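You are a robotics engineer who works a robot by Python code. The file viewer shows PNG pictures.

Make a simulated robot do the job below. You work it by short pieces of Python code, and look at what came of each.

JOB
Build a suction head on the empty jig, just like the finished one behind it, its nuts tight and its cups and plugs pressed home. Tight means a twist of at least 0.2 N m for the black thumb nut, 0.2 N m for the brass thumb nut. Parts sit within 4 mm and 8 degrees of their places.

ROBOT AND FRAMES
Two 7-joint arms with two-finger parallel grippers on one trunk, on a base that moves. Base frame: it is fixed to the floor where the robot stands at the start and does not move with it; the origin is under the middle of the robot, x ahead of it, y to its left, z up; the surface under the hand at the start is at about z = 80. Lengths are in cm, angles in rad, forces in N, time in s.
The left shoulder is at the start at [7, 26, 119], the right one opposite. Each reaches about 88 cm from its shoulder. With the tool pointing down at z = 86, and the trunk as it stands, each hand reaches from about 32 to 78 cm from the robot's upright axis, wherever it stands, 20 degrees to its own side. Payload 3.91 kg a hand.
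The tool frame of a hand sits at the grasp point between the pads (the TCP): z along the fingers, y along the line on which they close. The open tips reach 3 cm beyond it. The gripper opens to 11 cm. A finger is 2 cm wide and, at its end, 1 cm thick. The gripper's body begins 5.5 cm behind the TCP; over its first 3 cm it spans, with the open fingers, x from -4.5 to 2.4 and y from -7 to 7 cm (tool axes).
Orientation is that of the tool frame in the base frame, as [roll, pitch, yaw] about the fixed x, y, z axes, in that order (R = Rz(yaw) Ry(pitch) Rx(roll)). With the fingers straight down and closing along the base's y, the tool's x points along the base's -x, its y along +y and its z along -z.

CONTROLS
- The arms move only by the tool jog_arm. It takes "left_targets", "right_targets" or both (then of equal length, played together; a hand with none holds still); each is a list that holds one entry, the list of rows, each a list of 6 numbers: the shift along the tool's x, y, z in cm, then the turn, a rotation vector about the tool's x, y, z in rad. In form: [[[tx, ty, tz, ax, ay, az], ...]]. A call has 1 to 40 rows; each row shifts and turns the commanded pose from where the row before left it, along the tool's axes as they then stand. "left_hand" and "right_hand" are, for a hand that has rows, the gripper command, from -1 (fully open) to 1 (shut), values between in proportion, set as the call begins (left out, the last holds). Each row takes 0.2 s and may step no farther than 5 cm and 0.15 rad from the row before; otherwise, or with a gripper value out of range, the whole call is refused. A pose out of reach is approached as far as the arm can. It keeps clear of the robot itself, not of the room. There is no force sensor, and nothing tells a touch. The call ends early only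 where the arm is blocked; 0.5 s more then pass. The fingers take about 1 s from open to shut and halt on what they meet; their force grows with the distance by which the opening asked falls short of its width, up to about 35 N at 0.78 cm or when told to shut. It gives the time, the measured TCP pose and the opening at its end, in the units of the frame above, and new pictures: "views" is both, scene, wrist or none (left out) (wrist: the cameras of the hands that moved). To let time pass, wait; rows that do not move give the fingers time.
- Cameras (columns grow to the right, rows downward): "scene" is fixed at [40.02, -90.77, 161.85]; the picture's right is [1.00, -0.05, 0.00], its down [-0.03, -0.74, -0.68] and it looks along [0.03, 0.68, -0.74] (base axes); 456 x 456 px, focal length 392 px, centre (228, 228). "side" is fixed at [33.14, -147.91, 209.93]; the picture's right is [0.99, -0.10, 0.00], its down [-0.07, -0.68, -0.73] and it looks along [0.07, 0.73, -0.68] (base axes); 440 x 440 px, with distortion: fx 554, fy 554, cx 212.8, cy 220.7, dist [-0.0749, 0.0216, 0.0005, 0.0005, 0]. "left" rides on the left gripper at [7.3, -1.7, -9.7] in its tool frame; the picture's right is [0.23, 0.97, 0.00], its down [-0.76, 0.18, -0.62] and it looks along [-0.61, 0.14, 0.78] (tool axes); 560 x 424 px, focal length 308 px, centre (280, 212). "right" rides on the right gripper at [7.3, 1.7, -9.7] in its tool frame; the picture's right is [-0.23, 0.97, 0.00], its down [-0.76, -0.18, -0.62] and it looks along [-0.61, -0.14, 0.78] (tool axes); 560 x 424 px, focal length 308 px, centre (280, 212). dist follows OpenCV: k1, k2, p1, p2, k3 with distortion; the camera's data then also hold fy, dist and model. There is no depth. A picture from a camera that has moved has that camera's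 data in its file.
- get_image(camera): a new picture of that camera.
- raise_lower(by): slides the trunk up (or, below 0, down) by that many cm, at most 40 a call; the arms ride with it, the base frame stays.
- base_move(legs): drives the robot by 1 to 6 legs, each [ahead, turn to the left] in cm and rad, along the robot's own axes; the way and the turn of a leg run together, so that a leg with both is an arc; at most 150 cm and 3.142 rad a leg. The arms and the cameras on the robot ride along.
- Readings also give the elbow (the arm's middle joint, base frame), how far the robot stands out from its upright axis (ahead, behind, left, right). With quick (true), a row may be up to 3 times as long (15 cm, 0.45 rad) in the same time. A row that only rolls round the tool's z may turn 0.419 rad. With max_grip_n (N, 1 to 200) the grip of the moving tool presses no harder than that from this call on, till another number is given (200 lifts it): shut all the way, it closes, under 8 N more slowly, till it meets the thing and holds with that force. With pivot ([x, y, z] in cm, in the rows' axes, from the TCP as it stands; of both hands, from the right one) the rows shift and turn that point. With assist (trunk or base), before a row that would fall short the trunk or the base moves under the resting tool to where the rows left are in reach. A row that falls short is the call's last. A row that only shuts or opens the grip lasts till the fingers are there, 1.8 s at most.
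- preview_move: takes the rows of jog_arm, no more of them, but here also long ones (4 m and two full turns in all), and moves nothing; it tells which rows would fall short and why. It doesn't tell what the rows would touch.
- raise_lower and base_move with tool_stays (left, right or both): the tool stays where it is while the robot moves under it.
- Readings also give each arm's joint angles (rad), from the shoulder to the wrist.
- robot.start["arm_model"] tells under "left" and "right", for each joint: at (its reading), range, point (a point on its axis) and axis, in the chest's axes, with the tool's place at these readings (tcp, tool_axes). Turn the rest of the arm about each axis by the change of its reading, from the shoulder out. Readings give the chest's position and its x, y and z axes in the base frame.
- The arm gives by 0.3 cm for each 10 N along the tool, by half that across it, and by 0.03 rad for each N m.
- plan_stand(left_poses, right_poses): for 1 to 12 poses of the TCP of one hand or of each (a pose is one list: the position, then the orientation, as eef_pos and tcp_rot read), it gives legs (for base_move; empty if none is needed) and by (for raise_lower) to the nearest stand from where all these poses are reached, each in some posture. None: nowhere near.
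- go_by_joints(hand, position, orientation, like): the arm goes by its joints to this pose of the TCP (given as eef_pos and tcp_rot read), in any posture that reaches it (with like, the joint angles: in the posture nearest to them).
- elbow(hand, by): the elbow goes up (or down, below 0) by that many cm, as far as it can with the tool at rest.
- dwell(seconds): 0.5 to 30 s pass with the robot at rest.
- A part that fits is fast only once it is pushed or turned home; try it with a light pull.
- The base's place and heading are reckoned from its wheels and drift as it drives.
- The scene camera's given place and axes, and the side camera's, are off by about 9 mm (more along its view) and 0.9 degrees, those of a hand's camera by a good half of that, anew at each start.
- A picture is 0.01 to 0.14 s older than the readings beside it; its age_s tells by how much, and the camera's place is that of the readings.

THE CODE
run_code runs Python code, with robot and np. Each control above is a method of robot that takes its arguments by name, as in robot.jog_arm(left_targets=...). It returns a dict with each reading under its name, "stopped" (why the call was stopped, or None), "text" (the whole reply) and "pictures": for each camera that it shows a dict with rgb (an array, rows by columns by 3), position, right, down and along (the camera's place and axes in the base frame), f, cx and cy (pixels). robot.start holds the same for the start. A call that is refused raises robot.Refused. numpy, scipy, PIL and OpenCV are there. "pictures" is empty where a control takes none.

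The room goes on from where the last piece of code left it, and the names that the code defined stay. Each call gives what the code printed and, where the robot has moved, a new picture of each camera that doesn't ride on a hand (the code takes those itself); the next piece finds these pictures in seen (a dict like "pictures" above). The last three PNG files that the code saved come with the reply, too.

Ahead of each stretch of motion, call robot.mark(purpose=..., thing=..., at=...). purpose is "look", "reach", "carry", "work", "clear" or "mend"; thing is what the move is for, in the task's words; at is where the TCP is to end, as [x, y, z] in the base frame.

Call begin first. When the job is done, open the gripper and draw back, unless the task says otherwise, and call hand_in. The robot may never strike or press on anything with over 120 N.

Request:
begin()

```text
The code runs in /workdir/runs/start0.
time_s: 0.0
left_eef_pos: [31.65, 2.49, 116.52]
left_tcp_rot: [-3.141, 0.0, 3.141]
left_finger_gap: 11.02
left_joint angles: [2.344, 0.12, -1.499, 2.155, -1.206, 0.71, -2.51]
left_elbow: [34.03, 27.67, 145.56]
right_eef_pos: [35.61, -39.0, 107.81]
right_tcp_rot: [-3.141, 0.0, 3.141]
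right_finger_gap: 10.99
right_joint angles: [-0.246, 2.45, 0.195, 2.374, -0.813, 0.449, 2.759]
right_elbow: [17.02, -49.97, 146.99]
trunk travel left (down, up): [-70.0, 24.0]
robot x, y, heading: [0.25, 0.34, 0.002]
stands out: [42.1, 28.4, 34.4, 57.7]
chest position: [0.15, 0.04, 119.01]
chest axes: [[1.0, 0.0, -0.0001], [0.0, 1.0, 0.0002], [0.0001, -0.0002, 1.0]]
at 0 s; pictures: scene, side
```

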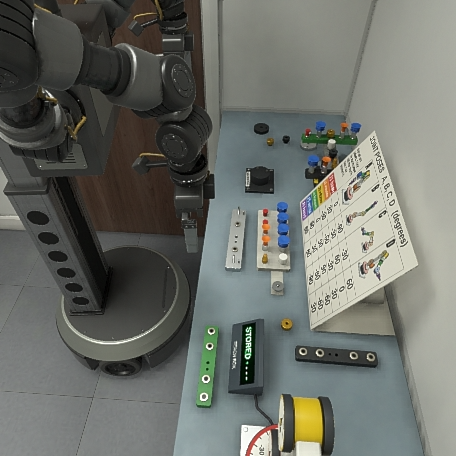

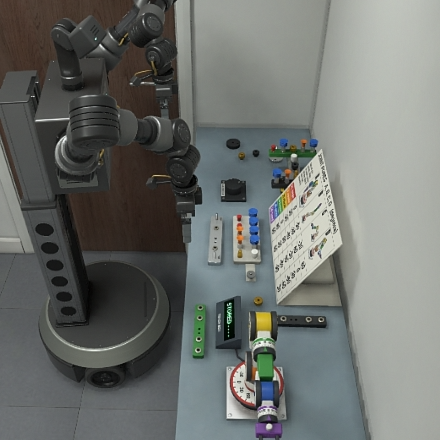

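```python
from PIL import Image
import cv2, json
print(robot.start.keys())
print(robot.start['arm_model'])
P={}
for c in ['scene','side','left','right']:
    r=robot.get_image(camera=c)
    p=r['pictures'][c]; P[c]=p
    print(c,{k:v for k,v in p.items() if k!='rgb'})
def up(im,s=2,box=None):
    if box: im=im[box[1]:box[3],box[0]:box[2]]
    return cv2.resize(im,None,fx=s,fy=s,interpolation=cv2.INTER_CUBIC)
Image.fromarray(up(P['scene']['rgb'],4,(180,90,440,456))).save('a.png')
Image.fromarray(up(P['left']['rgb'],2)).save('b.png')
Image.fromarray(up(P['right']['rgb'],2)).save('c.png')
```

```text
dict_keys(['stopped', 'text', 'time_s', 'left_eef_pos', 'left_tcp_rot', 'left_finger_gap', 'left_joint angles', 'left_elbow', 'right_eef_pos', 'right_tcp_rot', 'right_finger_gap', 'right_joint angles', 'right_elbow', 'trunk travel left (down, up)', 'robot x, y, heading', 'stands out', 'chest position', 'chest axes', 'pictures', 'arm_model'])
{'left': {'at': [2.3438, 0.12043, -1.49976, 2.15601, -1.20515, 0.71, -2.51013], 'range': [[-1.15192, 2.96706], [-0.40143, 2.56563], [-2.56563, 2.56563], [0.03491, 2.51327], [-1.46608, 1.46608], [-2.00713, 2.00713], [-3.00197, 3.00197]], 'point': [[6.99, 18.8, 0.01], [6.99, 26.03, 0.0], [15.05, 27.4, 7.87], [33.98, 27.52, 26.66], [27.48, 5.43, 22.4], [31.56, 2.45, 16.52], [31.56, 2.44, 11.02]], 'axis': [[0.0, -1.0, 0.0002], [-0.6984, 0.0001, 0.7157], [-0.7105, -0.1203, -0.6933], [0.7027, -0.0706, -0.7079], [-0.6123, 0.4466, -0.6524], [0.5896, 0.8077, -0.0004], [-0.0003, 0.0007, 1.0]], 'slides': [False, False, False, False, False, False, False], 'tcp': [31.57, 2.43, -2.48], 'tool_axes': [[-1.0, -0.001, -0.0003], [-0.001, 1.0, -0.0007], [0.0003, -0.0007, -1.0]]}, 'right': {'at': [-0.24592, 2.44974, 0.19548, 2.37312, -0.8128, 0.44855, 2.76006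], 'range': [[-1.15192, 2.96706], [-0.40143, 2.56563], [-2.56563, 2.56563], [0.03491, 2.51327], [-1.46608, 1.46608], [-2.00713, 2.00713], [-3.00197, 3.00197]], 'point': [[6.99, -18.76, 0.01], [6.99, -26.0, 0.01], [9.11, -33.24, 8.49], [17.12, -49.67, 27.91], [32.42, -37.65, 14.88], [35.54, -38.91, 7.89], [35.54, -38.91, 2.39]], 'axis': [[0.0, -1.0, 0.0002], [-0.9699, 0.0, 0.2434], [0.1874, -0.6379, 0.747], [-0.036, 0.7555, 0.6542], [0.8361, -0.3358, 0.4338], [0.3728, 0.9279, -0.0002], [0.0001, -0.0003, -1.0]], 'slides': [False, False, False, False, False, False, False], 'tcp': [35.54, -38.92, -11.11], 'tool_axes': [[-1.0, 0.0005, -0.0001], [0.0005, 1.0, -0.0003], [0.0001, -0.0003, -1.0]]}}
scene {'position': array([ 40.02, -90.77, 161.85]), 'right': array([ 0.9989, -0.0466,  0.    ]), 'down': array([-0.0344, -0.7358, -0.6763]), 'along': array([ 0.0315,  0.6756, -0.7366]), 'f': 391.9, 'cx': 228.0, 'cy': 228.0, 'age_s': 0.049}
side {'position': array([  33.14, -147.91,  209.93]), 'right': array([ 0.9948, -0.1017,  0.    ]), 'down': array([-0.0694, -0.6788, -0.7311]), 'along': array([ 0.0743,  0.7273, -0.6823]), 'f': 554.0, 'cx': 212.8, 'cy': 220.7, 'fy': 554.0, 'dist': array([-0.0749,  0.0216,  0.0005,  0.0005,  0.    ]), 'model': 'radial', 'age_s': 0.067}
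left {'position': array([ 24.36,   0.82, 126.32]), 'right': array([-2.284e-01,  9.735e-01, -2.000e-04]), 'down': array([0.7619, 0.1789, 0.6226]), 'along': array([ 0.6061,  0.1421, -0.7826]), 'f': 307.7, 'cx': 280.0, 'cy': 212.0, 'age_s': 0.02}
right {'position': array([ 28.46, -37.17, 117.68]), 'right': array([2.278e-01, 9.737e-01, 1.000e-04]), 'down': array([ 0.7618, -0.1783,  0.6228]), 'along': array([ 0.6064, -0.1418, -0.7825]), 'f': 307.7, 'cx': 280.0, 'cy': 212.0, 'age_s': 0.032}
at 0 s; pictures: a.png, b.png, c.png
```

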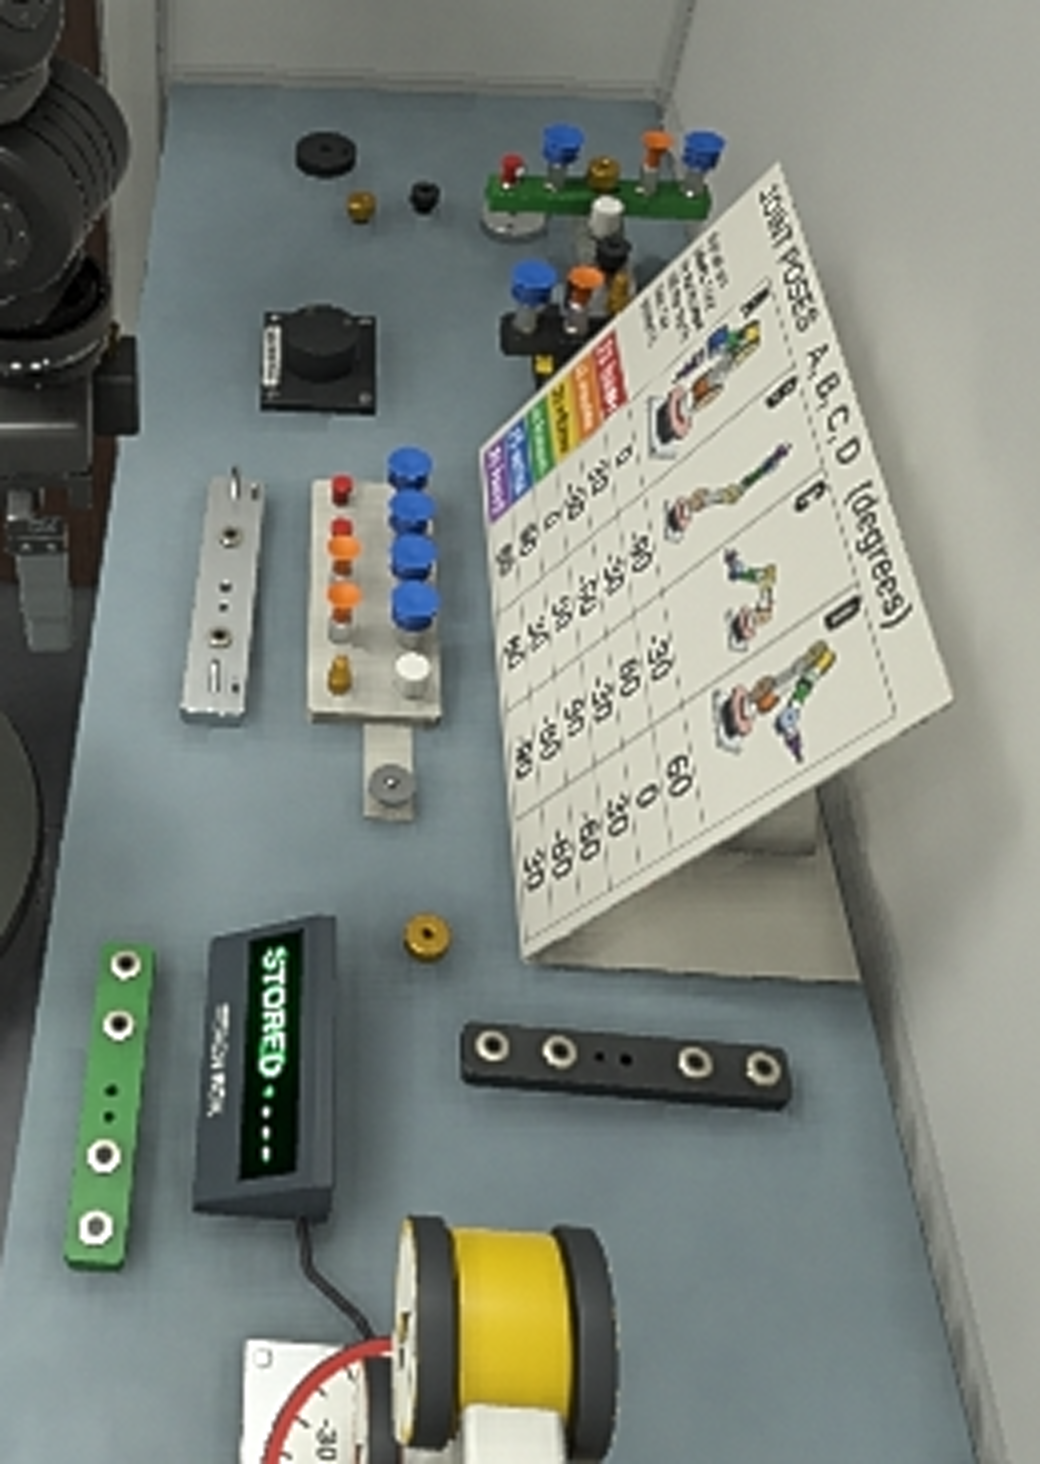

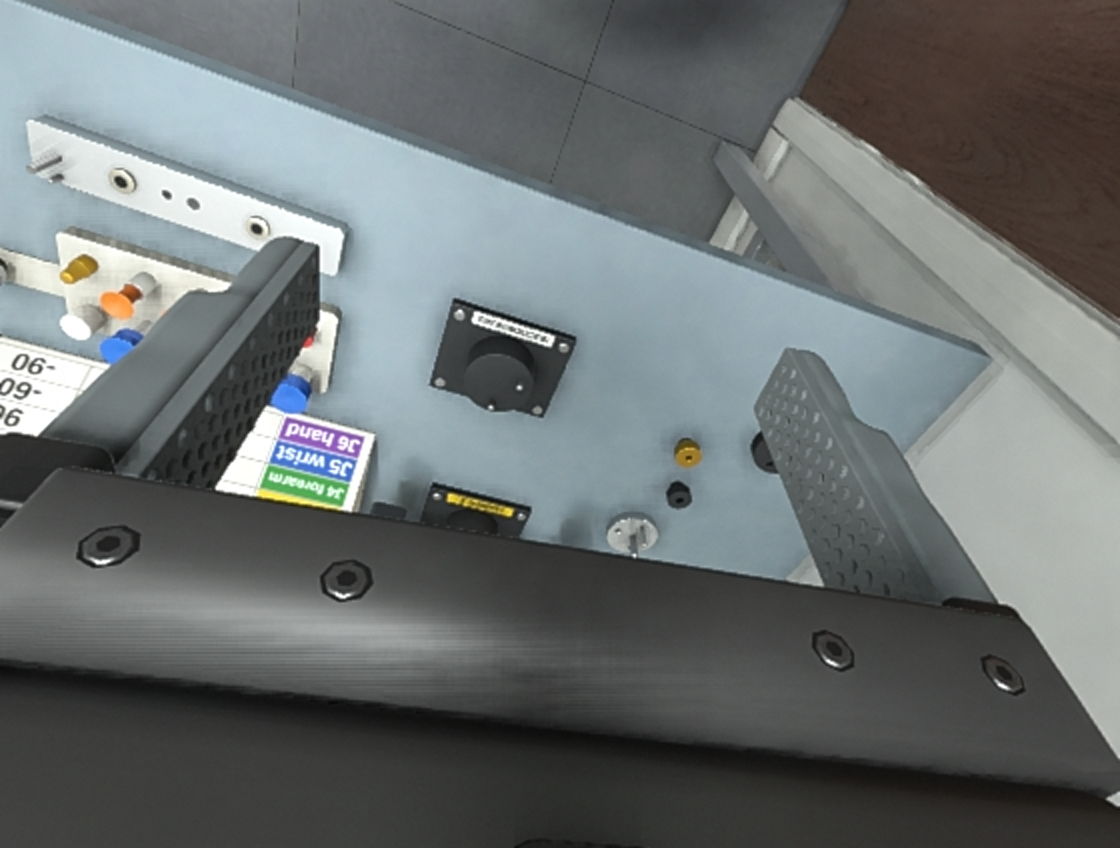

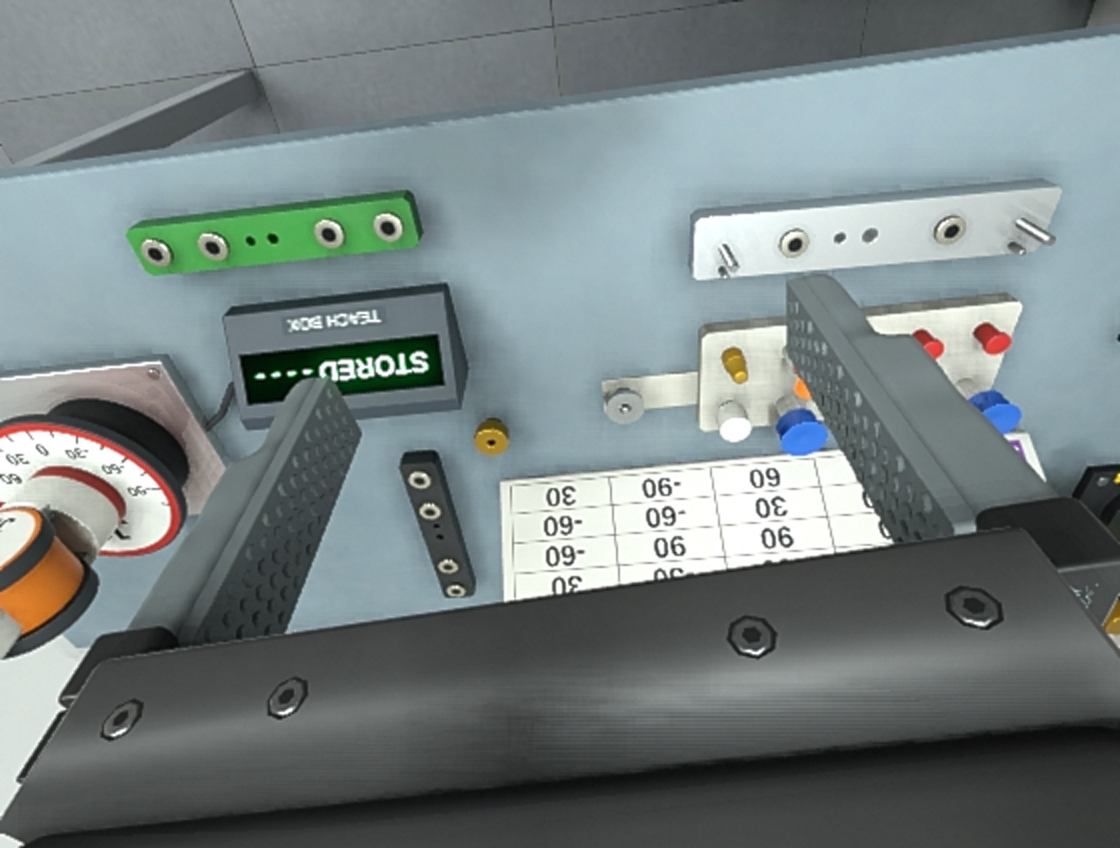

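```python
def avg(c,n=6):
    ims=[robot.get_image(camera=c)['pictures'][c] for i in range(n)]
    p=dict(ims[0]); p['rgb']=np.mean([i['rgb'].astype(float) for i in ims],0).round().astype(np.uint8)
    print(np.std([i['rgb'].astype(float) for i in ims],0).mean())
    return p
for c in P: P[c]=avg(c,3)
Image.fromarray(up(P['scene']['rgb'],8,(235,105,375,205))).save('a.png')
Image.fromarray(up(P['side']['rgb'],9,(210,125,330,215))).save('b.png')
Image.fromarray(up(P['side']['rgb'],3,(150,100,440,440))).save('c.png')
```

```text
0.5362536798240469
0.5391163272402192
1.936433835516471
4.231474614498292
at 0 s; pictures: a.png, b.png, c.png
```

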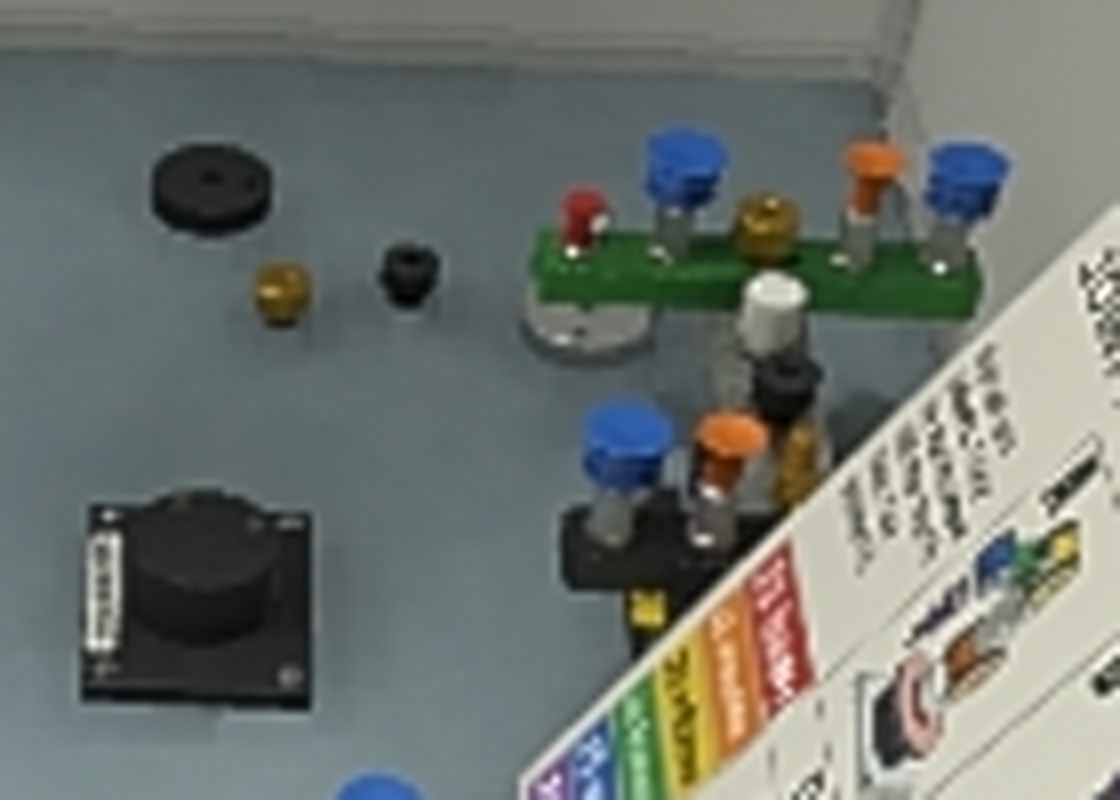

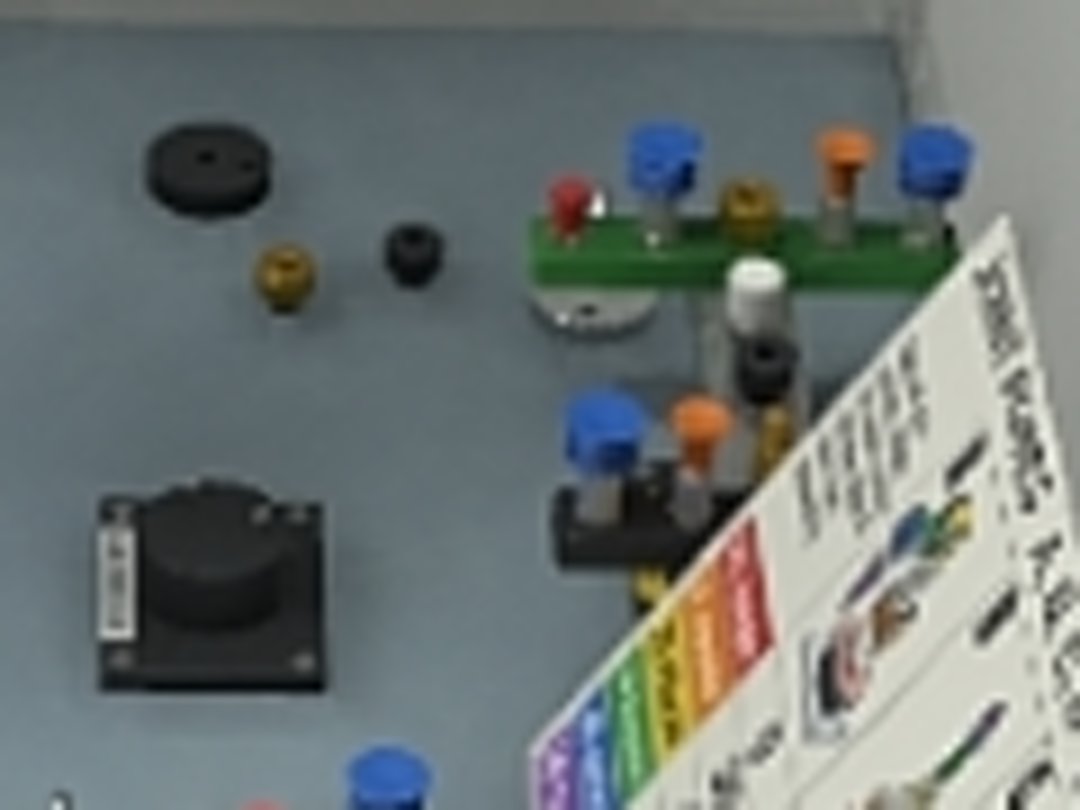

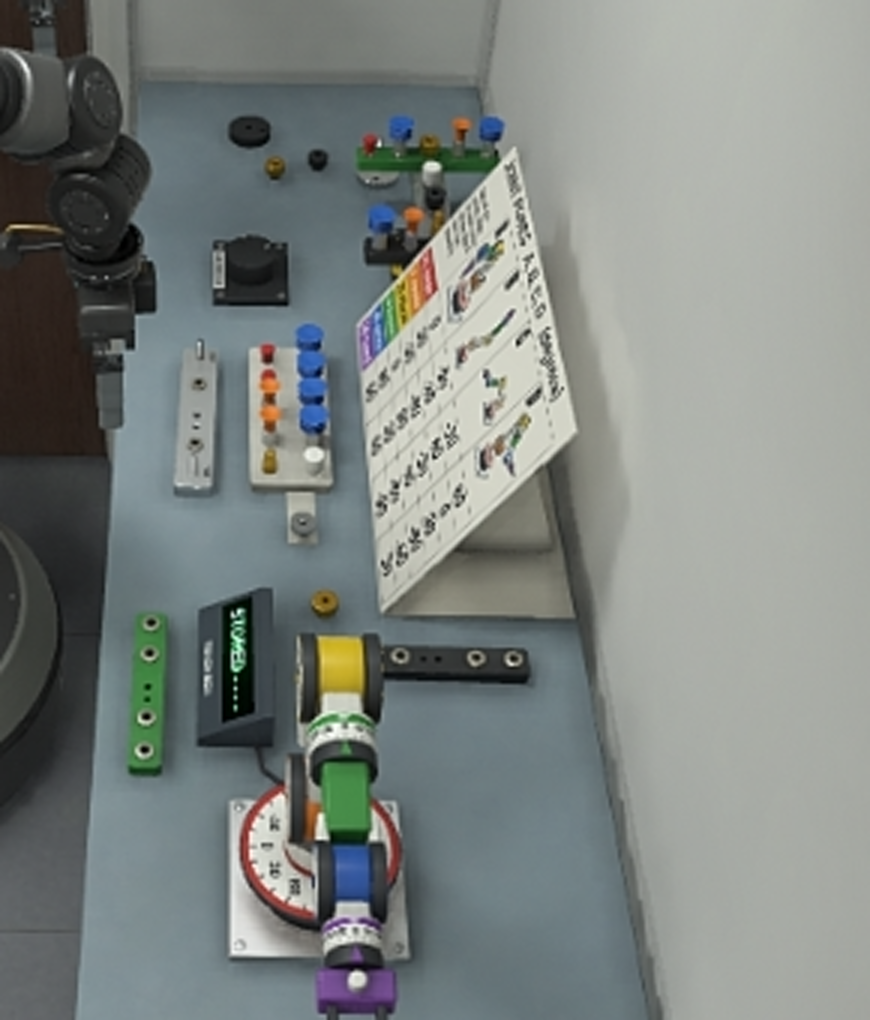

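```python
from scipy.spatial.transform import Rotation as Rot
np.set_printoptions(precision=2,suppress=True,linewidth=160)
def ray(p,u,v):
    x=(u-p['cx'])/p['f']; y=(v-p['cy'])/p.get('fy',p['f'])
    if 'dist' in p:
        K=np.array([[p['f'],0,p['cx']],[0,p['fy'],p['cy']],[0,0,1]])
        x,y=cv2.undistortPoints(np.array([[[u,v]]],float),K,np.array(p['dist']))[0,0]
    d=np.array(p['along'])+x*np.array(p['right'])+y*np.array(p['down'])
    return np.array(p['position'],float),d/np.linalg.norm(d)
def onz(p,u,v,z):
    o,d=ray(p,u,v); return o+d*(z-o[2])/d[2]
def proj(p,X):
    X=np.array(X,float)-p['position']
    z=X@p['along']; x=X@p['right']/z; y=X@p['down']/z
    if 'dist' in p:
        k1,k2,p1,p2,k3=p['dist']; r=x*x+y*y; s=1+k1*r+k2*r*r
        x,y=x*s+2*p1*x*y+p2*(r+2*x*x), y*s+p1*(r+2*y*y)+2*p2*x*y
    return np.stack([p['cx']+p['f']*x,p['cy']+p.get('fy',p['f'])*y],-1)
def tri(obs):
    A=np.zeros((3,3));b=np.zeros(3)
    R=[ray(*o) for o in obs]
    for o,d in R:
        M=np.eye(3)-np.outer(d,d);A+=M;b+=M@o
    X=np.linalg.solve(A,b)
    return X,[round(float(np.linalg.norm(np.cross(X-o,d))),2) for o,d in R]
S=lambda x,y:(P['scene'],180+x/4,90+y/4)
L=lambda x,y:(P['left'],x/2,y/2)
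Rr=lambda x,y:(P['right'],x/2,y/2)
print('beam port1',tri([S(231,537),L(258,228),Rr(949,230)]))
print('beam port2',tri([S(220,637),L(122,180),Rr(794,243)]))
print('brass1',tri([S(361,203),L(688,455)]))
print('black nut',tri([S(425,192),L(680,497)]))
print('brass2',tri([S(428,933),Rr(491,441)]))
print('green1',tri([S(126,964),Rr(388,228)]),tri([S(96,1227),Rr(156,253)]))
print('black',tri([S(492,1046),Rr(421,481)]),tri([S(763,1068),Rr(456,591)]))
print('jig top',tri([S(324,330),L(498,380)]))
print('washer',tri([S(392,784),Rr(624,406)]))
print('flange',tri([S(513,215),L(632,532)]))
print('white',tri([S(411,668),L(78,325),Rr(735,428)]))
for n,(x,y,z) in dict(fin_blacknut=(613,250,90),fin_brass=(603,168,88),fin_blue1=(534,275,91),finb2=(703,143,91),signTL=(778,163,100),signBL=(480,448,81),signBR=(525,958,81),disc=(325,148,81)).items():
    print(n,onz(*S(x,y),z))
Sd=lambda x,y:(P['side'],150+x/3,100+y/3)
print('sign TL',tri([S(778,163),Sd(514,149)]),'TR',tri([S(952,700),Sd(577,431)]))
print('finished nut',tri([S(613,246),Sd(435,193)]))
```

```text
beam port1 (array([ 46.35, -17.24,  82.23]), [0.6, 0.62, 0.94])
beam port2 (array([ 44.95, -26.24,  82.42]), [0.53, 0.72, 0.92])
brass1 (array([59.6 , 21.69, 82.52]), [0.37, 0.37])
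black nut (array([65.31, 23.03, 82.43]), [0.46, 0.46])
brass2 (array([ 55.01, -48.44,  83.95]), [0.02, 0.02])
green1 (array([ 38.55, -49.48,  84.04]), [0.21, 0.21]) (array([ 36.9 , -63.21,  83.74]), [0.27, 0.27])
black (array([ 57.57, -54.92,  83.76]), [0.15, 0.15]) (array([ 71.33, -56.82,  83.7 ]), [0.03, 0.03])
jig top (array([54.14,  2.59, 84.31]), [0.52, 0.52])
washer (array([ 54.27, -38.6 ,  83.85]), [0.12, 0.12])
flange (array([72.57, 20.34, 81.55]), [0.6, 0.6])
white (array([ 56.65, -30.79,  84.38]), [0.44, 0.76, 0.9])
fin_blacknut [76.33  4.61 90.  ]
fin_brass [79.06 18.35 88.  ]
fin_blue1 [69.36  0.56 91.  ]
finb2 [86.33 17.04 91.  ]
signTL [ 84.98   0.66 100.  ]
signBL [65.42 -7.1  81.  ]
signBR [ 60.84 -48.64  81.  ]
disc [58.01 33.07 81.  ]
sign TL (array([85.82,  2.3 , 98.82]), [0.06, 0.06]) TR (array([ 78.55, -46.96, 102.61]), [0.62, 0.62])
finished nut (array([84.  , 25.17, 75.14]), [0.15, 0.15])
at 0 s; pictures: none, as the robot has not moved
```

```python
import time
from scipy.spatial.transform import Slerp
R0=np.diag([-1.,1,-1])
def Rz(a): return Rot.from_euler('z',a,degrees=True).as_matrix()
def Ry(a): return Rot.from_euler('y',a,degrees=True).as_matrix()
def Rx(a): return Rot.from_euler('x',a,degrees=True).as_matrix()
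def ori(yaw=0,tilt=0,roll=0):
    # yaw about vertical; tilt>0: fingers point forward (away from the camera side)
    return Rz(yaw)@Ry(-tilt)@Rx(roll)@R0
def rpy2R(r): return Rot.from_euler('xyz',r).as_matrix()
def R2rpy(R): return Rot.from_matrix(R).as_euler('xyz')
last=robot.start
CMD={h:(np.array(last[h+'_eef_pos'],float),R0.copy()) for h in ['left','right']}
def meas(h,r=None):
    r=r or last
    return np.array(r[h+'_eef_pos'],float),rpy2R(r[h+'_tcp_rot'])
def path(start,wps,v=4.0,w=0.14,blend=3.0,ease=True,n=None):
    # smooth path through waypoints [(p,R),..]; returns poses, one per row
    pts=[start]+[(np.array(p,float),R) for p,R in wps]
    seg=[]
    for (p0,Ra),(p1,Rb) in zip(pts[:-1],pts[1:]):
        seg.append(max(np.linalg.norm(p1-p0)/v,Rot.from_matrix(Ra.T@Rb).magnitude()/w,1e-6))
    T=np.concatenate([[0],np.cumsum(seg)])
    sl=Slerp(T,Rot.from_matrix([R for _,R in pts]))
    Pp=np.array([p for p,_ in pts])
    def lin(t): return np.array([np.interp(t,T,Pp[:,k]) for k in range(3)])
    def pos(t):
        for i in range(1,len(pts)-1):
            a=min(blend/max(np.linalg.norm(Pp[i]-Pp[i-1]),1e-6),.5)*seg[i-1]
            b=min(blend/max(np.linalg.norm(Pp[i+1]-Pp[i]),1e-6),.5)*seg[i]
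            if a+b>1e-6 and T[i]-a<t<T[i]+b:
                s=(t-T[i]+a)/(a+b)
                return (1-s)**2*lin(T[i]-a)+2*s*(1-s)*Pp[i]+s*s*lin(T[i]+b)
        return lin(t)
    def wts(N):
        k=np.arange(N)
        return np.minimum(1,np.minimum((k+1)/2.5,(N-k)/3.0)) if ease else np.ones(N)
    N=1
    while wts(N).sum()<T[-1]-1e-9: N+=1
    if n: N=max(N,n)
    ww=wts(N); ts=np.minimum(np.cumsum(ww)/ww.sum()*T[-1],T[-1])
    return [(pos(t),sl(t).as_matrix()) for t in ts]
def torows(start,poses):
    rows=[];p,R=start
    for q,Q in poses:
        rows.append([float(x) for x in np.r_[R.T@(q-p),Rot.from_matrix(R.T@Q).as_rotvec()]]);p,R=q,Q
    return rows
def report(h):
    p,R=meas(h)
    print(h,'pos',p,'err',p-CMD[h][0],'rot err(deg)',np.degrees(Rot.from_matrix(R@CMD[h][1].T).as_rotvec()),'gap',last[h+'_finger_gap'],'q',np.array(last[h+'_joint angles']),'t',last['time_s'],'chestz',last['chest position'][2])
def play(h,poses,grip=None,quiet=False,**kw):
    global last
    for i in range(0,len(poses),40):
        ch=poses[i:i+40]
        a={h+'_targets':[torows(CMD[h],ch)]}
        if grip is not None: a[h+'_hand']=float(grip)
        last=robot.jog_arm(**a,**kw)
        CMD[h]=ch[-1]
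        if last['stopped']:
            print('STOPPED',last['stopped']); print(last['text']); report(h); CMD[h]=meas(h); raise RuntimeError('stopped')
    if not quiet: report(h)
    return last
def go(h,wps,grip=None,v=4.0,w=0.14,blend=3.0,ease=True,n=None,**kw):
    return play(h,path(CMD[h],wps,v,w,blend,ease,n),grip,**kw)
def prev(h,wps,start=None):
    poses=path(CMD[h],wps,v=12,w=0.5,ease=False)
    r=robot.preview_move(**{h+'_targets':[torows(CMD[h],poses)]}); print(r['text']); return r
SH=[]
def shot(h,n=4,name=None):
    rs=[robot.get_image(camera=h) for i in range(n)]
    p=dict(rs[0]['pictures'][h]); p['rgb']=np.mean([r['pictures'][h]['rgb'].astype(float) for r in rs],0).round().astype(np.uint8)
    p['cam']=h
    if h in('left','right'):
        p['tcp']=meas(h); p['cmd']=CMD[h]; p['gap']=last[h+'_finger_gap']
    SH.append(p); print('shot',len(SH)-1,h); return p
for c in ['scene','side','left','right']: shot(c,6)
print(robot.get_image(camera='left')['text'])
prev('left',[((50,4,108),ori(0,22))])
prev('left',[((66,18,104),ori(0,10))])
prev('left',[((72.5,20.3,84),ori(0,0))])
```

```text
shot 0 scene
shot 1 side
shot 2 left
shot 3 right
taken
every row is in reach
left hand would fall short: row 3, 4 (row 3: joint 3, 7 at its end (1 is at the shoulder); short by 4.9 cm and 0.017 rad; another posture of the arm reaches the last pose; with assist the robot looks for a place from which the rows are in reach)
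left hand would fall short: row 3, 4, 5 (row 3: joint 3, 7 at its end (1 is at the shoulder); short by 4.8 cm and 0.0 rad; another posture of the arm reaches the last pose; with assist the robot looks for a place from which the rows are in reach)
at 0 s; pictures: scene, side
```

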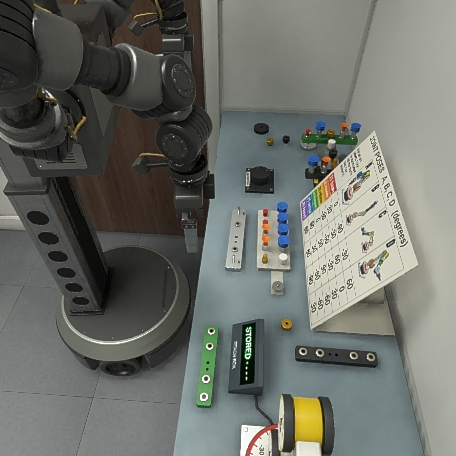

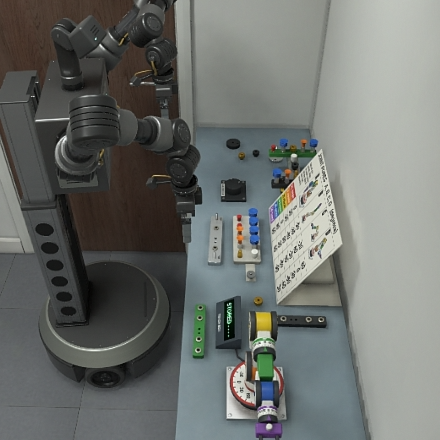

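```python
from scipy.optimize import least_squares
AM=robot.start['arm_model']
def fk(h,q,chest=None,full=False):
    m=AM[h]; R=np.eye(3); t=np.zeros(3); pts=[]
    for i in range(7):
        a=np.array(m['axis'][i]);a=a/np.linalg.norm(a); pt=np.array(m['point'][i])
        pts.append(R@pt+t)
        Ri=Rot.from_rotvec(a*(q[i]-m['at'][i])).as_matrix()
        t=R@(pt-Ri@pt)+t; R=R@Ri
    c=np.array(last['chest position'] if chest is None else chest)
    p=R@np.array(m['tcp'])+t+c; Q=R@np.array(m['tool_axes']).T
    return (p,Q,np.array(pts)+c) if full else (p,Q)
def ik(h,p,R,q0,chest=None,wq=0.02,qref=None):
    rg=np.array(AM[h]['range']); mid=rg.mean(1); half=(rg[:,1]-rg[:,0])/2
    def f(q):
        a,Q=fk(h,q,chest)
        reg=wq*((q-mid)/half)**3 if qref is None else wq*(q-qref)
        return np.r_[(a-p),30*Rot.from_matrix(Q@R.T).as_rotvec(),reg]
    s=least_squares(f,np.clip(q0,rg[:,0]+1e-3,rg[:,1]-1e-3),bounds=(rg[:,0],rg[:,1]),max_nfev=80)
    return s.x,np.linalg.norm(s.fun[:6])
def sols(h,p,R,n=14,chest=None):
    rg=np.array(AM[h]['range']); out=[]; rs=np.random.RandomState(0)
    for i in range(n):
        q,e=ik(h,np.array(p,float),R,rs.uniform(rg[:,0],rg[:,1]),chest,wq=0.3)
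        if e<0.2 and not any(np.abs(q-o).max()<0.25 for o in out): out.append(q)
    for q in out: print('  ',q,'elbow',fk(h,q,chest,True)[2][3])
    return out
for h,p,R in [('left',(54,3,90),ori(0)),('left',(72.5,20.3,84),ori(0)),('left',(54,3,90),ori(90)),('right',(54,3,90),ori(0)),('right',(54,3,90),ori(90)),('right',(38,-56,83),ori(90))]:
    print(h,p); sols(h,p,R)
```

```text
left (54, 3, 90)
   [ 1.98 -0.15 -2.45  1.54 -0.64  0.43 -3.  ] elbow [ 42.13  18.57 131.7 ]
left (72.5, 20.3, 84)
   [ 1.14 -0.02 -0.01  0.44 -0.55 -1.58  0.57] elbow [ 42.75  25.11 105.91]
left (54, 3, 90)
   [ 1.79 -0.01 -2.07  1.46 -1.09  0.27 -1.65] elbow [ 44.32  22.84 125.97]
right (54, 3, 90)
   [ 1.93 -0.26 -2.37  1.38 -0.73  0.49 -3.  ] elbow [ 41.68 -14.31 129.65]
right (54, 3, 90)
   [ 1.77 -0.16 -2.05  1.29 -1.12  0.33  1.48] elbow [ 43.58 -17.08 124.91]
right (38, -56, 83)
   [-0.9   2.05  0.1   1.84 -0.67  0.08  0.56] elbow [ 23.03 -59.36 127.6 ]
   [1.71 0.23 2.11 1.81 0.99 0.   1.14] elbow [ 43.29 -37.05 122.47]
   [ 1.48  1.39 -1.81  1.78 -1.25 -0.09  0.38] elbow [ 16.93 -62.6  117.35]
at 0 s; pictures: none, as the robot has not moved
```

```python
def manifold(h,p,R,n=60,chest=None):
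    rg=np.array(AM[h]['range']); out=[]; rs=np.random.RandomState(1)
    for i in range(n):
        q0=rs.uniform(rg[:,0],rg[:,1])
        q,e=ik(h,np.array(p,float),R,q0,chest,wq=0.01,qref=q0)
        if e<0.1 and not any(np.abs(q-o).max()<0.4 for o in out): out.append(q)
    out.sort(key=lambda q:(round(q[2]/1.5),q[0]))
    for q in out: print('  ',q,'elbow',fk(h,q,chest,True)[2][3],'margin %.2f'%np.minimum(q-rg[:,0],rg[:,1]-q).min())
    return out
for h,p,R in [('left',(54,3,90),ori(0)),('left',(72.5,20.3,84),ori(0)),('left',(72.5,20.3,84),ori(60)),('right',(54,3,90),ori(0)),('right',(54,3,90),ori(90)),('right',(64,-56,83),ori(0))]:
    print(h,p); manifold(h,p,R)
```

```text
left (54, 3, 90)
   [ 1.98 -0.15 -2.45  1.54 -0.63  0.43 -3.  ] elbow [ 42.12  18.56 131.7 ] margin 0.00
   [ 1.58  0.04 -1.68  1.37 -1.47  0.03  2.9 ] elbow [ 45.07  24.57 119.08] margin 0.00
left (72.5, 20.3, 84)
   [ 1.06 -0.07 -0.04  0.61 -0.05 -1.66  0.13] elbow [ 41.52  23.2  103.18] margin 0.33
   [ 1.14 -0.14 -0.06  0.42  0.57 -1.56 -0.42] elbow [ 42.5   20.65 106.31] margin 0.26
   [ 1.16 -0.02 -0.02  0.39 -0.6  -1.55  0.62] elbow [ 43.05  25.34 106.72] margin 0.36
left (72.5, 20.3, 84)
   [ 1.06 -0.07 -0.04  0.61 -0.05 -1.66  1.18] elbow [ 41.52  23.2  103.19] margin 0.33
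   [ 1.12 -0.13 -0.08  0.47  0.5  -1.6   0.69] elbow [ 42.22  21.   105.42] margin 0.27
   [ 1.14 -0.02 -0.01  0.43 -0.56 -1.57  1.63] elbow [ 42.83  25.17 106.12] margin 0.38
right (54, 3, 90)
   [ 1.93 -0.26 -2.37  1.38 -0.73  0.49 -3.  ] elbow [ 41.67 -14.29 129.65] margin 0.00
   [ 1.58 -0.12 -1.69  1.17 -1.47  0.05  2.87] elbow [ 44.32 -18.26 119.  ] margin 0.00
right (54, 3, 90)
   [ 1.94 -0.26 -2.39  1.38 -0.71  0.5   1.72] elbow [ 41.58 -14.16 129.8 ] margin 0.14
   [ 1.58 -0.12 -1.69  1.18 -1.47  0.05  1.3 ] elbow [ 44.32 -18.27 119.  ] margin 0.00
right (64, -56, 83)
   [ 0.94  0.42  0.34  0.69 -0.34 -1.7  -0.2 ] elbow [ 36.34 -42.48 101.25] margin 0.31
   [ 0.94  0.39  0.22  0.7   0.29 -1.7  -0.73] elbow [ 37.09 -40.87 101.07] margin 0.30
   [ 1.04  0.36  0.17  0.52  0.7  -1.62 -1.1 ] elbow [ 39.06 -39.94 103.95] margin 0.39
   [ 1.22  0.56 -0.03  0.12 -0.88 -1.3   0.34] elbow [ 38.38 -46.   111.04] margin 0.09
   [ 1.3   0.38  0.36  0.03  0.85 -1.24 -1.28] elbow [ 41.36 -41.05 112.49] margin 0.00
at 0 s; pictures: none, as the robot has not moved
```

```python
def skew(a): return np.array([[0,-a[2],a[1]],[a[2],0,-a[0]],[-a[1],a[0],0]])
KM={}
for h in AM:
    m=AM[h]; ax=np.array(m['axis']); ax/=np.linalg.norm(ax,axis=1)[:,None]
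    T=np.array(m['tool_axes']).T; u,s,vt=np.linalg.svd(T)
    KM[h]=dict(ax=ax,pt=np.array(m['point']),K=[skew(a) for a in ax],K2=[skew(a)@skew(a) for a in ax],at=np.array(m['at']),tcp=np.array(m['tcp']),T=u@vt,rg=np.array(m['range']))
I3=np.eye(3)
def fkj(h,q):
    m=KM[h];R=I3;t=np.zeros(3);A=np.zeros((7,3));Pt=np.zeros((7,3));d=q-m['at'];s=np.sin(d);c=1-np.cos(d)
    for i in range(7):
        pt=m['pt'][i];Pt[i]=R@pt+t;A[i]=R@m['ax'][i]
        R=R@(I3+s[i]*m['K'][i]+c[i]*m['K2'][i]);t=Pt[i]-R@pt
    p=R@m['tcp']+t
    return p,R@m['T'],np.vstack([np.cross(A,p-Pt).T,30*A.T]),Pt
def ikc(h,p,R,q0,free7=True,it=60):
    rg=KM[h]['rg'].copy()
    if free7: rg[6]=[-50,50]
    q=np.array(q0,float)
    for k in range(it):
        a,Q,J,_=fkj(h,q); E=R@Q.T
        e=np.r_[p-a,30*cv2.Rodrigues(E)[0].ravel()]
        lo=q-rg[:,0];hi=rg[:,1]-q
        g=0.12*(np.exp(-lo/0.2)-np.exp(-hi/0.2))
        Ji=J.T@np.linalg.inv(J@J.T+2*np.eye(6))
        dq=Ji@e+((np.eye(7)-np.linalg.pinv(J)@J)@g if k<it-12 else 0)
        dq*=min(1,0.3/max(np.abs(dq).max(),1e-9))
        q=np.clip(q+dq,rg[:,0],rg[:,1])
    a,Q,J,_=fkj(h,q); e=np.linalg.norm(np.r_[p-a,30*cv2.Rodrigues(R@Q.T)[0].ravel()])
    return q,(np.minimum(q-rg[:,0],rg[:,1]-q).min() if e<0.15 else -e/10)
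FA=np.array([0.8,0.1,0,1.0,0,-1.7,0]);FB=np.array([1.9,0,-2.2,1.5,-0.9,0.4,-3.0]);FB2=np.array([1.9,0.2,2.2,1.5,0.9,0.4,3.0])
def tochest(p,R,st):
    x,y,th,z=st; Rb=Rz(th); return Rb.T@(np.array(p,float)-[x,y,z]),Rb.T@R
RP=[(45.7,-21.7,83),(46,-21,95),(54,3,87),(37.7,-56.3,83),(64.5,-55.9,83),(62,11,93),(47,12,100),(46,-5,100)]
LP=[(72.5,20.3,83),(54,3,85),(58,33,83),(55,11,100)]
t0=time.time()
for st in [(0,0,0,127),(0,0,0,135),(8,0,0,119),(8,0,0,135),(8,0,0,143),(8,0,12,127),(8,0,12,135),(8,0,12,143),(14,0,0,143),(14,0,10,143)]:
    print(st)
    for nm,f in [('A',FA),('B',FB)]:
        print('  ',nm,'R',np.array([ikc('right',*tochest(p,R0,st),f)[1] for p in RP]),'L',np.array([ikc('left',*tochest(p,R0,st),f)[1] for p in LP]))
print(time.time()-t0)
```

```text
(0, 0, 0, 127)
   A R [-0.17 -1.72  0.09  0.   -0.03 -0.79 -0.86 -1.99] L [-0.15  0.08  0.12 -1.36]
   B R [ 0.45  0.41  0.2   0.52 -1.39 -1.18  0.04  0.46] L [-2.09  0.35  0.46  0.42]
(0, 0, 0, 135)
   A R [ 0.2  -0.62  0.1   0.24 -0.37 -1.1  -0.17 -0.96] L [-0.45  0.18  0.37 -0.54]
   B R [ 0.49  0.43  0.14  0.55 -1.47 -2.14  0.02  0.44] L [-2.22  0.31  0.49  0.43]
(8, 0, 0, 119)
   A R [-1.55 -4.29 -0.99 -1.22  0.05 -0.62 -2.12 -5.01] L [ 0.05 -1.01 -0.89 -3.64]
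   B R [ 0.25  0.12  0.26  0.24  0.36 -0.05  0.07  0.33] L [0.39 0.4  0.39 0.45]
(8, 0, 0, 135)
   A R [ 0.18 -0.88  0.18  0.2   0.56 -0.37 -0.6  -1.39] L [ 0.34  0.2   0.25 -1.07]
   B R [ 0.47  0.35  0.24  0.56  0.31 -0.65  0.03  0.42] L [0.12 0.39 0.51 0.44]
(8, 0, 0, 143)
   A R [ 0.41  0.04  0.16  0.46 -0.19 -0.31  0.06 -0.33] L [-0.18  0.24  0.45 -0.14]
   B R [ 0.52  0.45  0.2   0.56 -0.81 -1.22  0.03  0.4 ] L [-1.72  0.35  0.52  0.45]
(8, 0, 12, 127)
   A R [-0.33 -2.35 -0.45 -0.23  0.19 -0.31 -1.94 -3.51] L [ 0.16  0.05  0.08 -1.57]
   B R [0.27 0.01 0.43 0.37 0.51 0.3  0.25 0.16] L [-1.29  0.16  0.45  0.36]
(8, 0, 12, 135)
   A R [ 0.19 -0.93  0.12  0.19  0.44  0.13 -0.93 -1.69] L [-0.24  0.11  0.32 -0.69]
   B R [0.5  0.18 0.44 0.52 0.51 0.27 0.23 0.27] L [-2.25  0.14  0.48  0.35]
(8, 0, 12, 143)
   A R [ 0.38  0.05  0.29  0.45  0.45  0.13 -0.06 -0.45] L [-0.64  0.11  0.39  0.04]
   B R [0.54 0.39 0.46 0.56 0.29 0.21 0.23 0.4 ] L [-2.47  0.07  0.49  0.34]
(14, 0, 0, 143)
   A R [ 0.44  0.05  0.23  0.42  0.65  0.01  0.   -0.44] L [ 0.35  0.31  0.42 -0.34]
   B R [ 0.51  0.38  0.25  0.56  0.43 -0.27  0.01  0.36] L [0.4  0.39 0.53 0.43]
(14, 0, 10, 143)
   A R [ 0.39  0.08  0.33  0.4   0.64  0.15 -0.16 -0.48] L [-0.08  0.21  0.4  -0.18]
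   B R [0.53 0.27 0.42 0.55 0.52 0.22 0.14 0.32] L [-1.99  0.22  0.52  0.41]
5.213860750198364
at 0 s; pictures: none, as the robot has not moved
```

```python
res=[]
for x in [8,11,14,17]:
  for th in [5,8,11,14]:
    for z in [119,125,131]:
        st=(x,x*np.radians(th)/2,th,z)
        r=np.array([ikc('right',*tochest(p,R0,st),FB)[1] for p in RP]); l=np.array([ikc('left',*tochest(p,R0,st),FB)[1] for p in LP])
        res.append((min(r.min(),l.min()),st,r,l))
res.sort(key=lambda a:-a[0])
for a in res[:12]: print(np.array(a[1]),a[2],a[3])
print('table edge',[onz(P['left'],u/2,v/2,80) for u,v in [(0,5),(500,185),(985,362)]],[onz(P['right'],u/2,v/2,80) for u,v in [(0,180),(560,105),(1119,37)]])
print('wall',onz(P['left'],880/2,478/2,80),onz(P['left'],995/2,368/2,80))
```

```text
[ 11.     0.48   5.   131.  ] [0.39 0.09 0.35 0.52 0.51 0.15 0.11 0.23] [0.39 0.29 0.48 0.45]
[  8.     0.35   5.   125.  ] [0.31 0.09 0.36 0.51 0.46 0.13 0.14 0.26] [0.31 0.29 0.45 0.46]
[ 11.     0.77   8.   131.  ] [0.35 0.04 0.41 0.48 0.52 0.23 0.16 0.17] [0.24 0.23 0.48 0.43]
[  8.     0.56   8.   125.  ] [0.27 0.04 0.42 0.46 0.47 0.21 0.2  0.2 ] [0.08 0.23 0.45 0.43]
[  8.     0.35   5.   119.  ] [0.18 0.03 0.37 0.25 0.35 0.14 0.16 0.24] [0.35 0.3  0.41 0.46]
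[ 14.     0.61   5.   131.  ] [ 0.31 -0.02  0.34  0.49  0.52  0.17  0.08  0.14] [0.45 0.29 0.48 0.45]
[ 11.     0.48   5.   125.  ] [ 0.22 -0.08  0.35  0.47  0.47  0.16  0.13  0.17] [0.42 0.29 0.45 0.47]
[  8.     0.35   5.   131.  ] [0.45 0.19 0.35 0.53 0.48 0.11 0.13 0.32] [-0.1   0.28  0.48  0.45]
[  8.     0.56   8.   119.  ] [ 0.13 -0.11  0.43  0.31  0.34  0.22  0.22  0.18] [0.27 0.23 0.42 0.44]
[ 11.     1.06  11.   131.  ] [0.32 0.   0.42 0.43 0.53 0.3  0.21 0.12] [-0.17  0.17  0.47  0.36]
[ 14.     0.98   8.   131.  ] [ 0.28 -0.23  0.4   0.44  0.53  0.24  0.13  0.09] [0.39 0.23 0.48 0.43]
[ 11.     0.77   8.   125.  ] [ 0.18 -0.31  0.41  0.42  0.47  0.24  0.18  0.11] [0.35 0.23 0.45 0.44]
table edge [array([ 35.69, -32.42,  80.  ]), array([39.39, -0.19, 80.  ]), array([44.72, 44.45, 80.  ])] [array([ 32.01, -72.2 ,  80.  ]), array([ 35.67, -38.85,  80.  ]), array([39.19, -9.74, 80.  ])]
wall [59.62 43.06 80.  ] [45.07 45.74 80.  ]
at 0 s; pictures: none, as the robot has not moved
```

```python
robot.mark(purpose='reach',thing='the empty jig and the parts (working stand)',at=[41.2,6.3,125.5])
last=robot.raise_lower(by=9)
last=robot.base_move(legs=[[10,np.radians(6)]])
print(last['text'])
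for h in ['left','right']: CMD[h]=meas(h)
a=shot('left',6); b=shot('right',8)
Image.fromarray(up(a['rgb'],2)).save('a.png');Image.fromarray(up(b['rgb'],2)).save('b.png')
```

```text
time_s: 3.4
left_eef_pos: [40.72, 6.43, 125.57]
left_tcp_rot: [-3.14, 0.0, -3.032]
left_finger_gap: 11.02
left_joint angles: [2.344, 0.12, -1.499, 2.155, -1.206, 0.71, -2.512]
left_elbow: [40.74, 31.62, 154.77]
right_eef_pos: [49.32, -34.33, 116.89]
right_tcp_rot: [-3.14, 0.001, -3.033]
right_finger_gap: 10.99
right_joint angles: [-0.246, 2.449, 0.197, 2.374, -0.815, 0.45, 2.761]
right_elbow: [32.16, -46.86, 155.84]
trunk travel left (down, up): [-79.0, 15.0]
robot x, y, heading: [9.75, 0.61, 0.11]
stands out: [41.9, 28.4, 34.4, 57.7]
chest position: [9.63, 0.55, 127.91]
chest axes: [[0.994, 0.1096, 0.0014], [-0.1096, 0.994, 0.0002], [-0.0013, -0.0004, 1.0]]
shot 4 left
shot 5 right
at 3 s; pictures: scene, side, a.png, b.png
```

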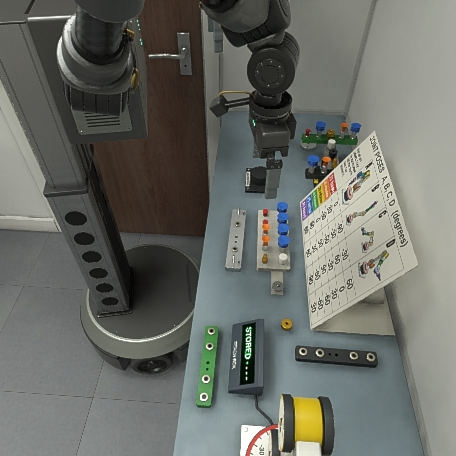

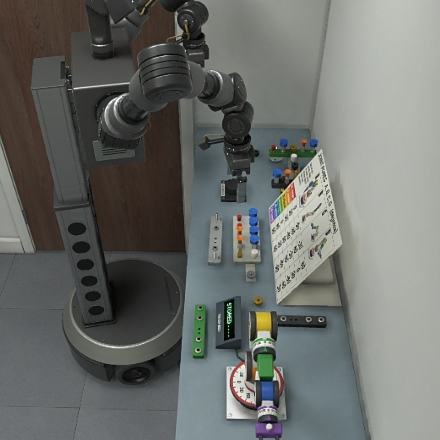

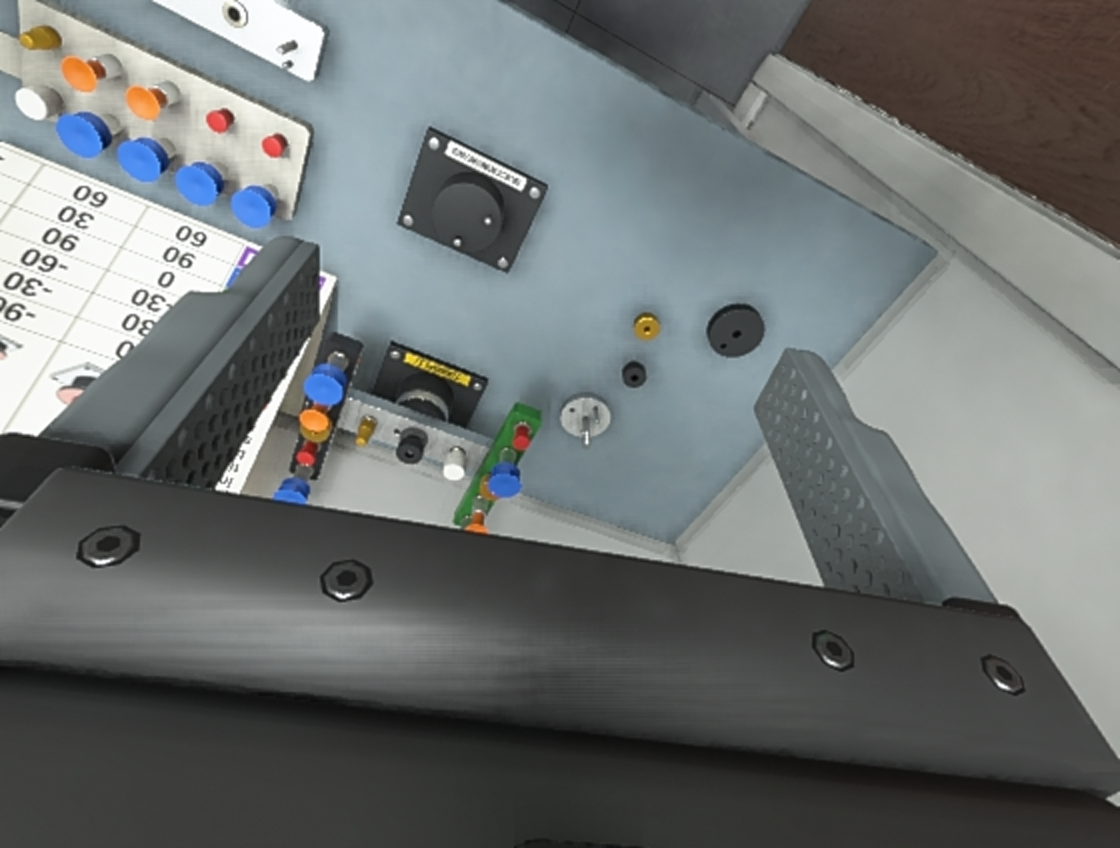

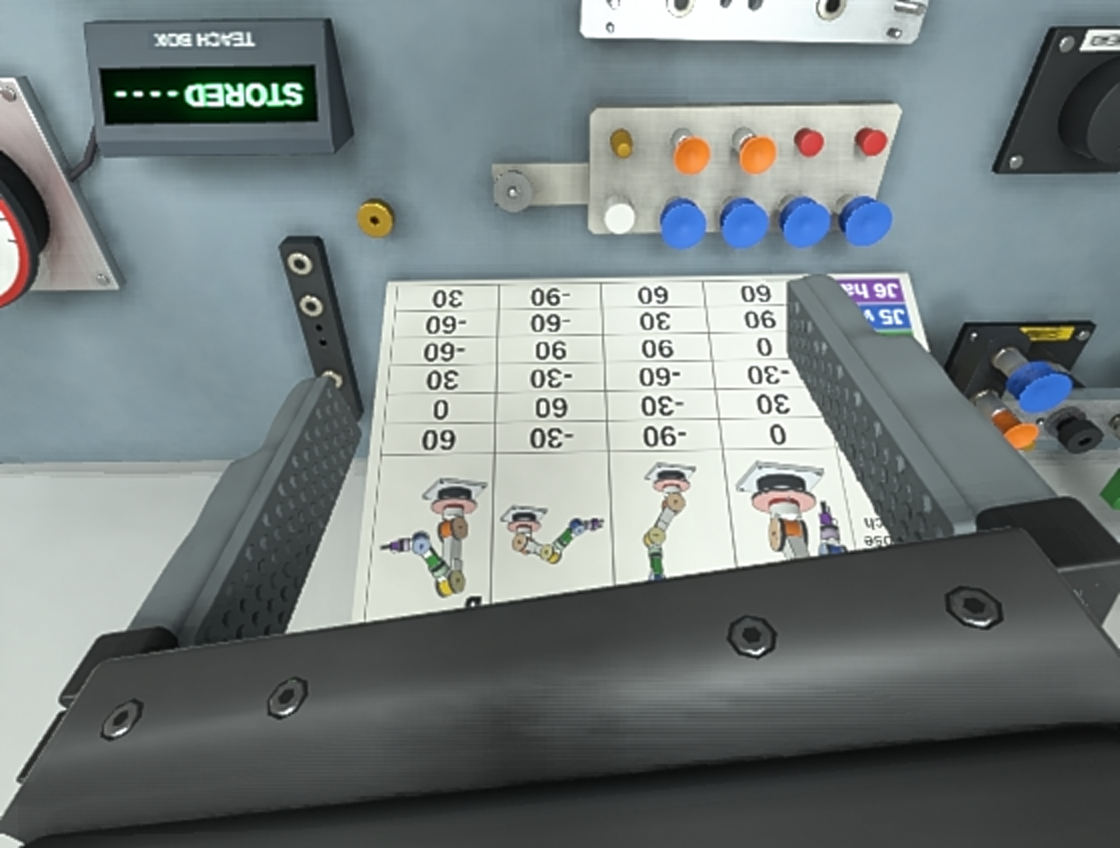

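```python
def crop(p,box,s=None,name='a.png',pts=None,gamma=1.0,grid=True,polys=None):
    if isinstance(p,int): p=SH[p]
    x0,y0,x1,y1=[int(round(b)) for b in box]
    H,W=p['rgb'].shape[:2]; x0=max(x0,0);y0=max(y0,0);x1=min(x1,W);y1=min(y1,H)
    s=s or max(1,int(min(1120/(x1-x0),1000/(y1-y0))))
    im=p['rgb'][y0:y1,x0:x1].astype(np.float32)/255
    im=cv2.resize(im,None,fx=s,fy=s,interpolation=cv2.INTER_CUBIC).clip(0,1)**gamma
    im=np.ascontiguousarray((im*255).astype(np.uint8))
    # continuous pixel coords: pixel i spans i..i+1
    if grid:
        st=5 if s>=10 else 10 if s>=5 else 20 if s>=3 else 50
        for x in range((x0//st+1)*st,x1,st):
            cv2.line(im,((x-x0)*s,0),((x-x0)*s,8),(255,255,0),1); cv2.putText(im,str(x),((x-x0)*s-12,20),0,0.4,(255,255,0),1)
        for y in range((y0//st+1)*st,y1,st):
            cv2.line(im,(0,(y-y0)*s),(8,(y-y0)*s),(255,255,0),1); cv2.putText(im,str(y),(10,(y-y0)*s+4),0,0.4,(255,255,0),1)
    if pts is not None:
        for u,v in pts: cv2.drawMarker(im,(int(round((u-x0)*s)),int(round((v-y0)*s))),(255,0,255),cv2.MARKER_CROSS,9,1)
    if polys is not None:
        for pl in polys: cv2.polylines(im,[np.round((np.array(pl)-[x0,y0])*s*4).astype(np.int32)],False,(255,0,255),1,cv2.LINE_AA,2)
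    if name: Image.fromarray(im).save(name); print(name,'origin',x0,y0,'scale',s)
    return im
crop(4,(130,140,330,275),gamma=0.75)
def pxo(i,u,v): return (SH[i],u/2,v/2)
print(tri([pxo(4,409,450),pxo(5,1080,434)]),tri([pxo(4,323,384),pxo(5,1045,391)]),tri([pxo(4,313,421),pxo(5,1021,437)]))
print(tri([pxo(4,393,355),pxo(5,972,333)]),tri([pxo(4,479,384),pxo(5,1083,334)]))
print(tri([pxo(4,433,143),pxo(5,1067,43)]),tri([pxo(4,408,221),pxo(5,1016,161)]))
prev('left',[((58,6,104),ori(6,30))])
prev('left',[((58,6,104),ori(10,30)),((70,20,100),ori(10,0)),((72,20,83),ori(10,0))])
```

```text
a.png origin 130 140 scale 5
(array([76.61,  3.12, 89.64]), [0.37, 0.37]) (array([68.23, -4.88, 93.83]), [0.59, 0.59]) (array([72.1 , -5.22, 94.06]), [0.45, 0.45])
(array([72.82, -1.14, 79.97]), [0.3, 0.3]) (array([73.81,  8.42, 79.85]), [0.57, 0.57])
(array([50.86, -1.55, 80.1 ]), [0.5, 0.5]) (array([58.16, -2.31, 80.05]), [0.46, 0.46])
every row is in reach
left hand would fall short: row 4, 5, 6 (row 4: joint 3, 7 at its end (1 is at the shoulder); short by 1.0 cm and 0.017 rad; another posture of the arm reaches the last pose; with assist the robot looks for a place from which the rows are in reach)
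at 3 s; pictures: scene, side, a.png
```

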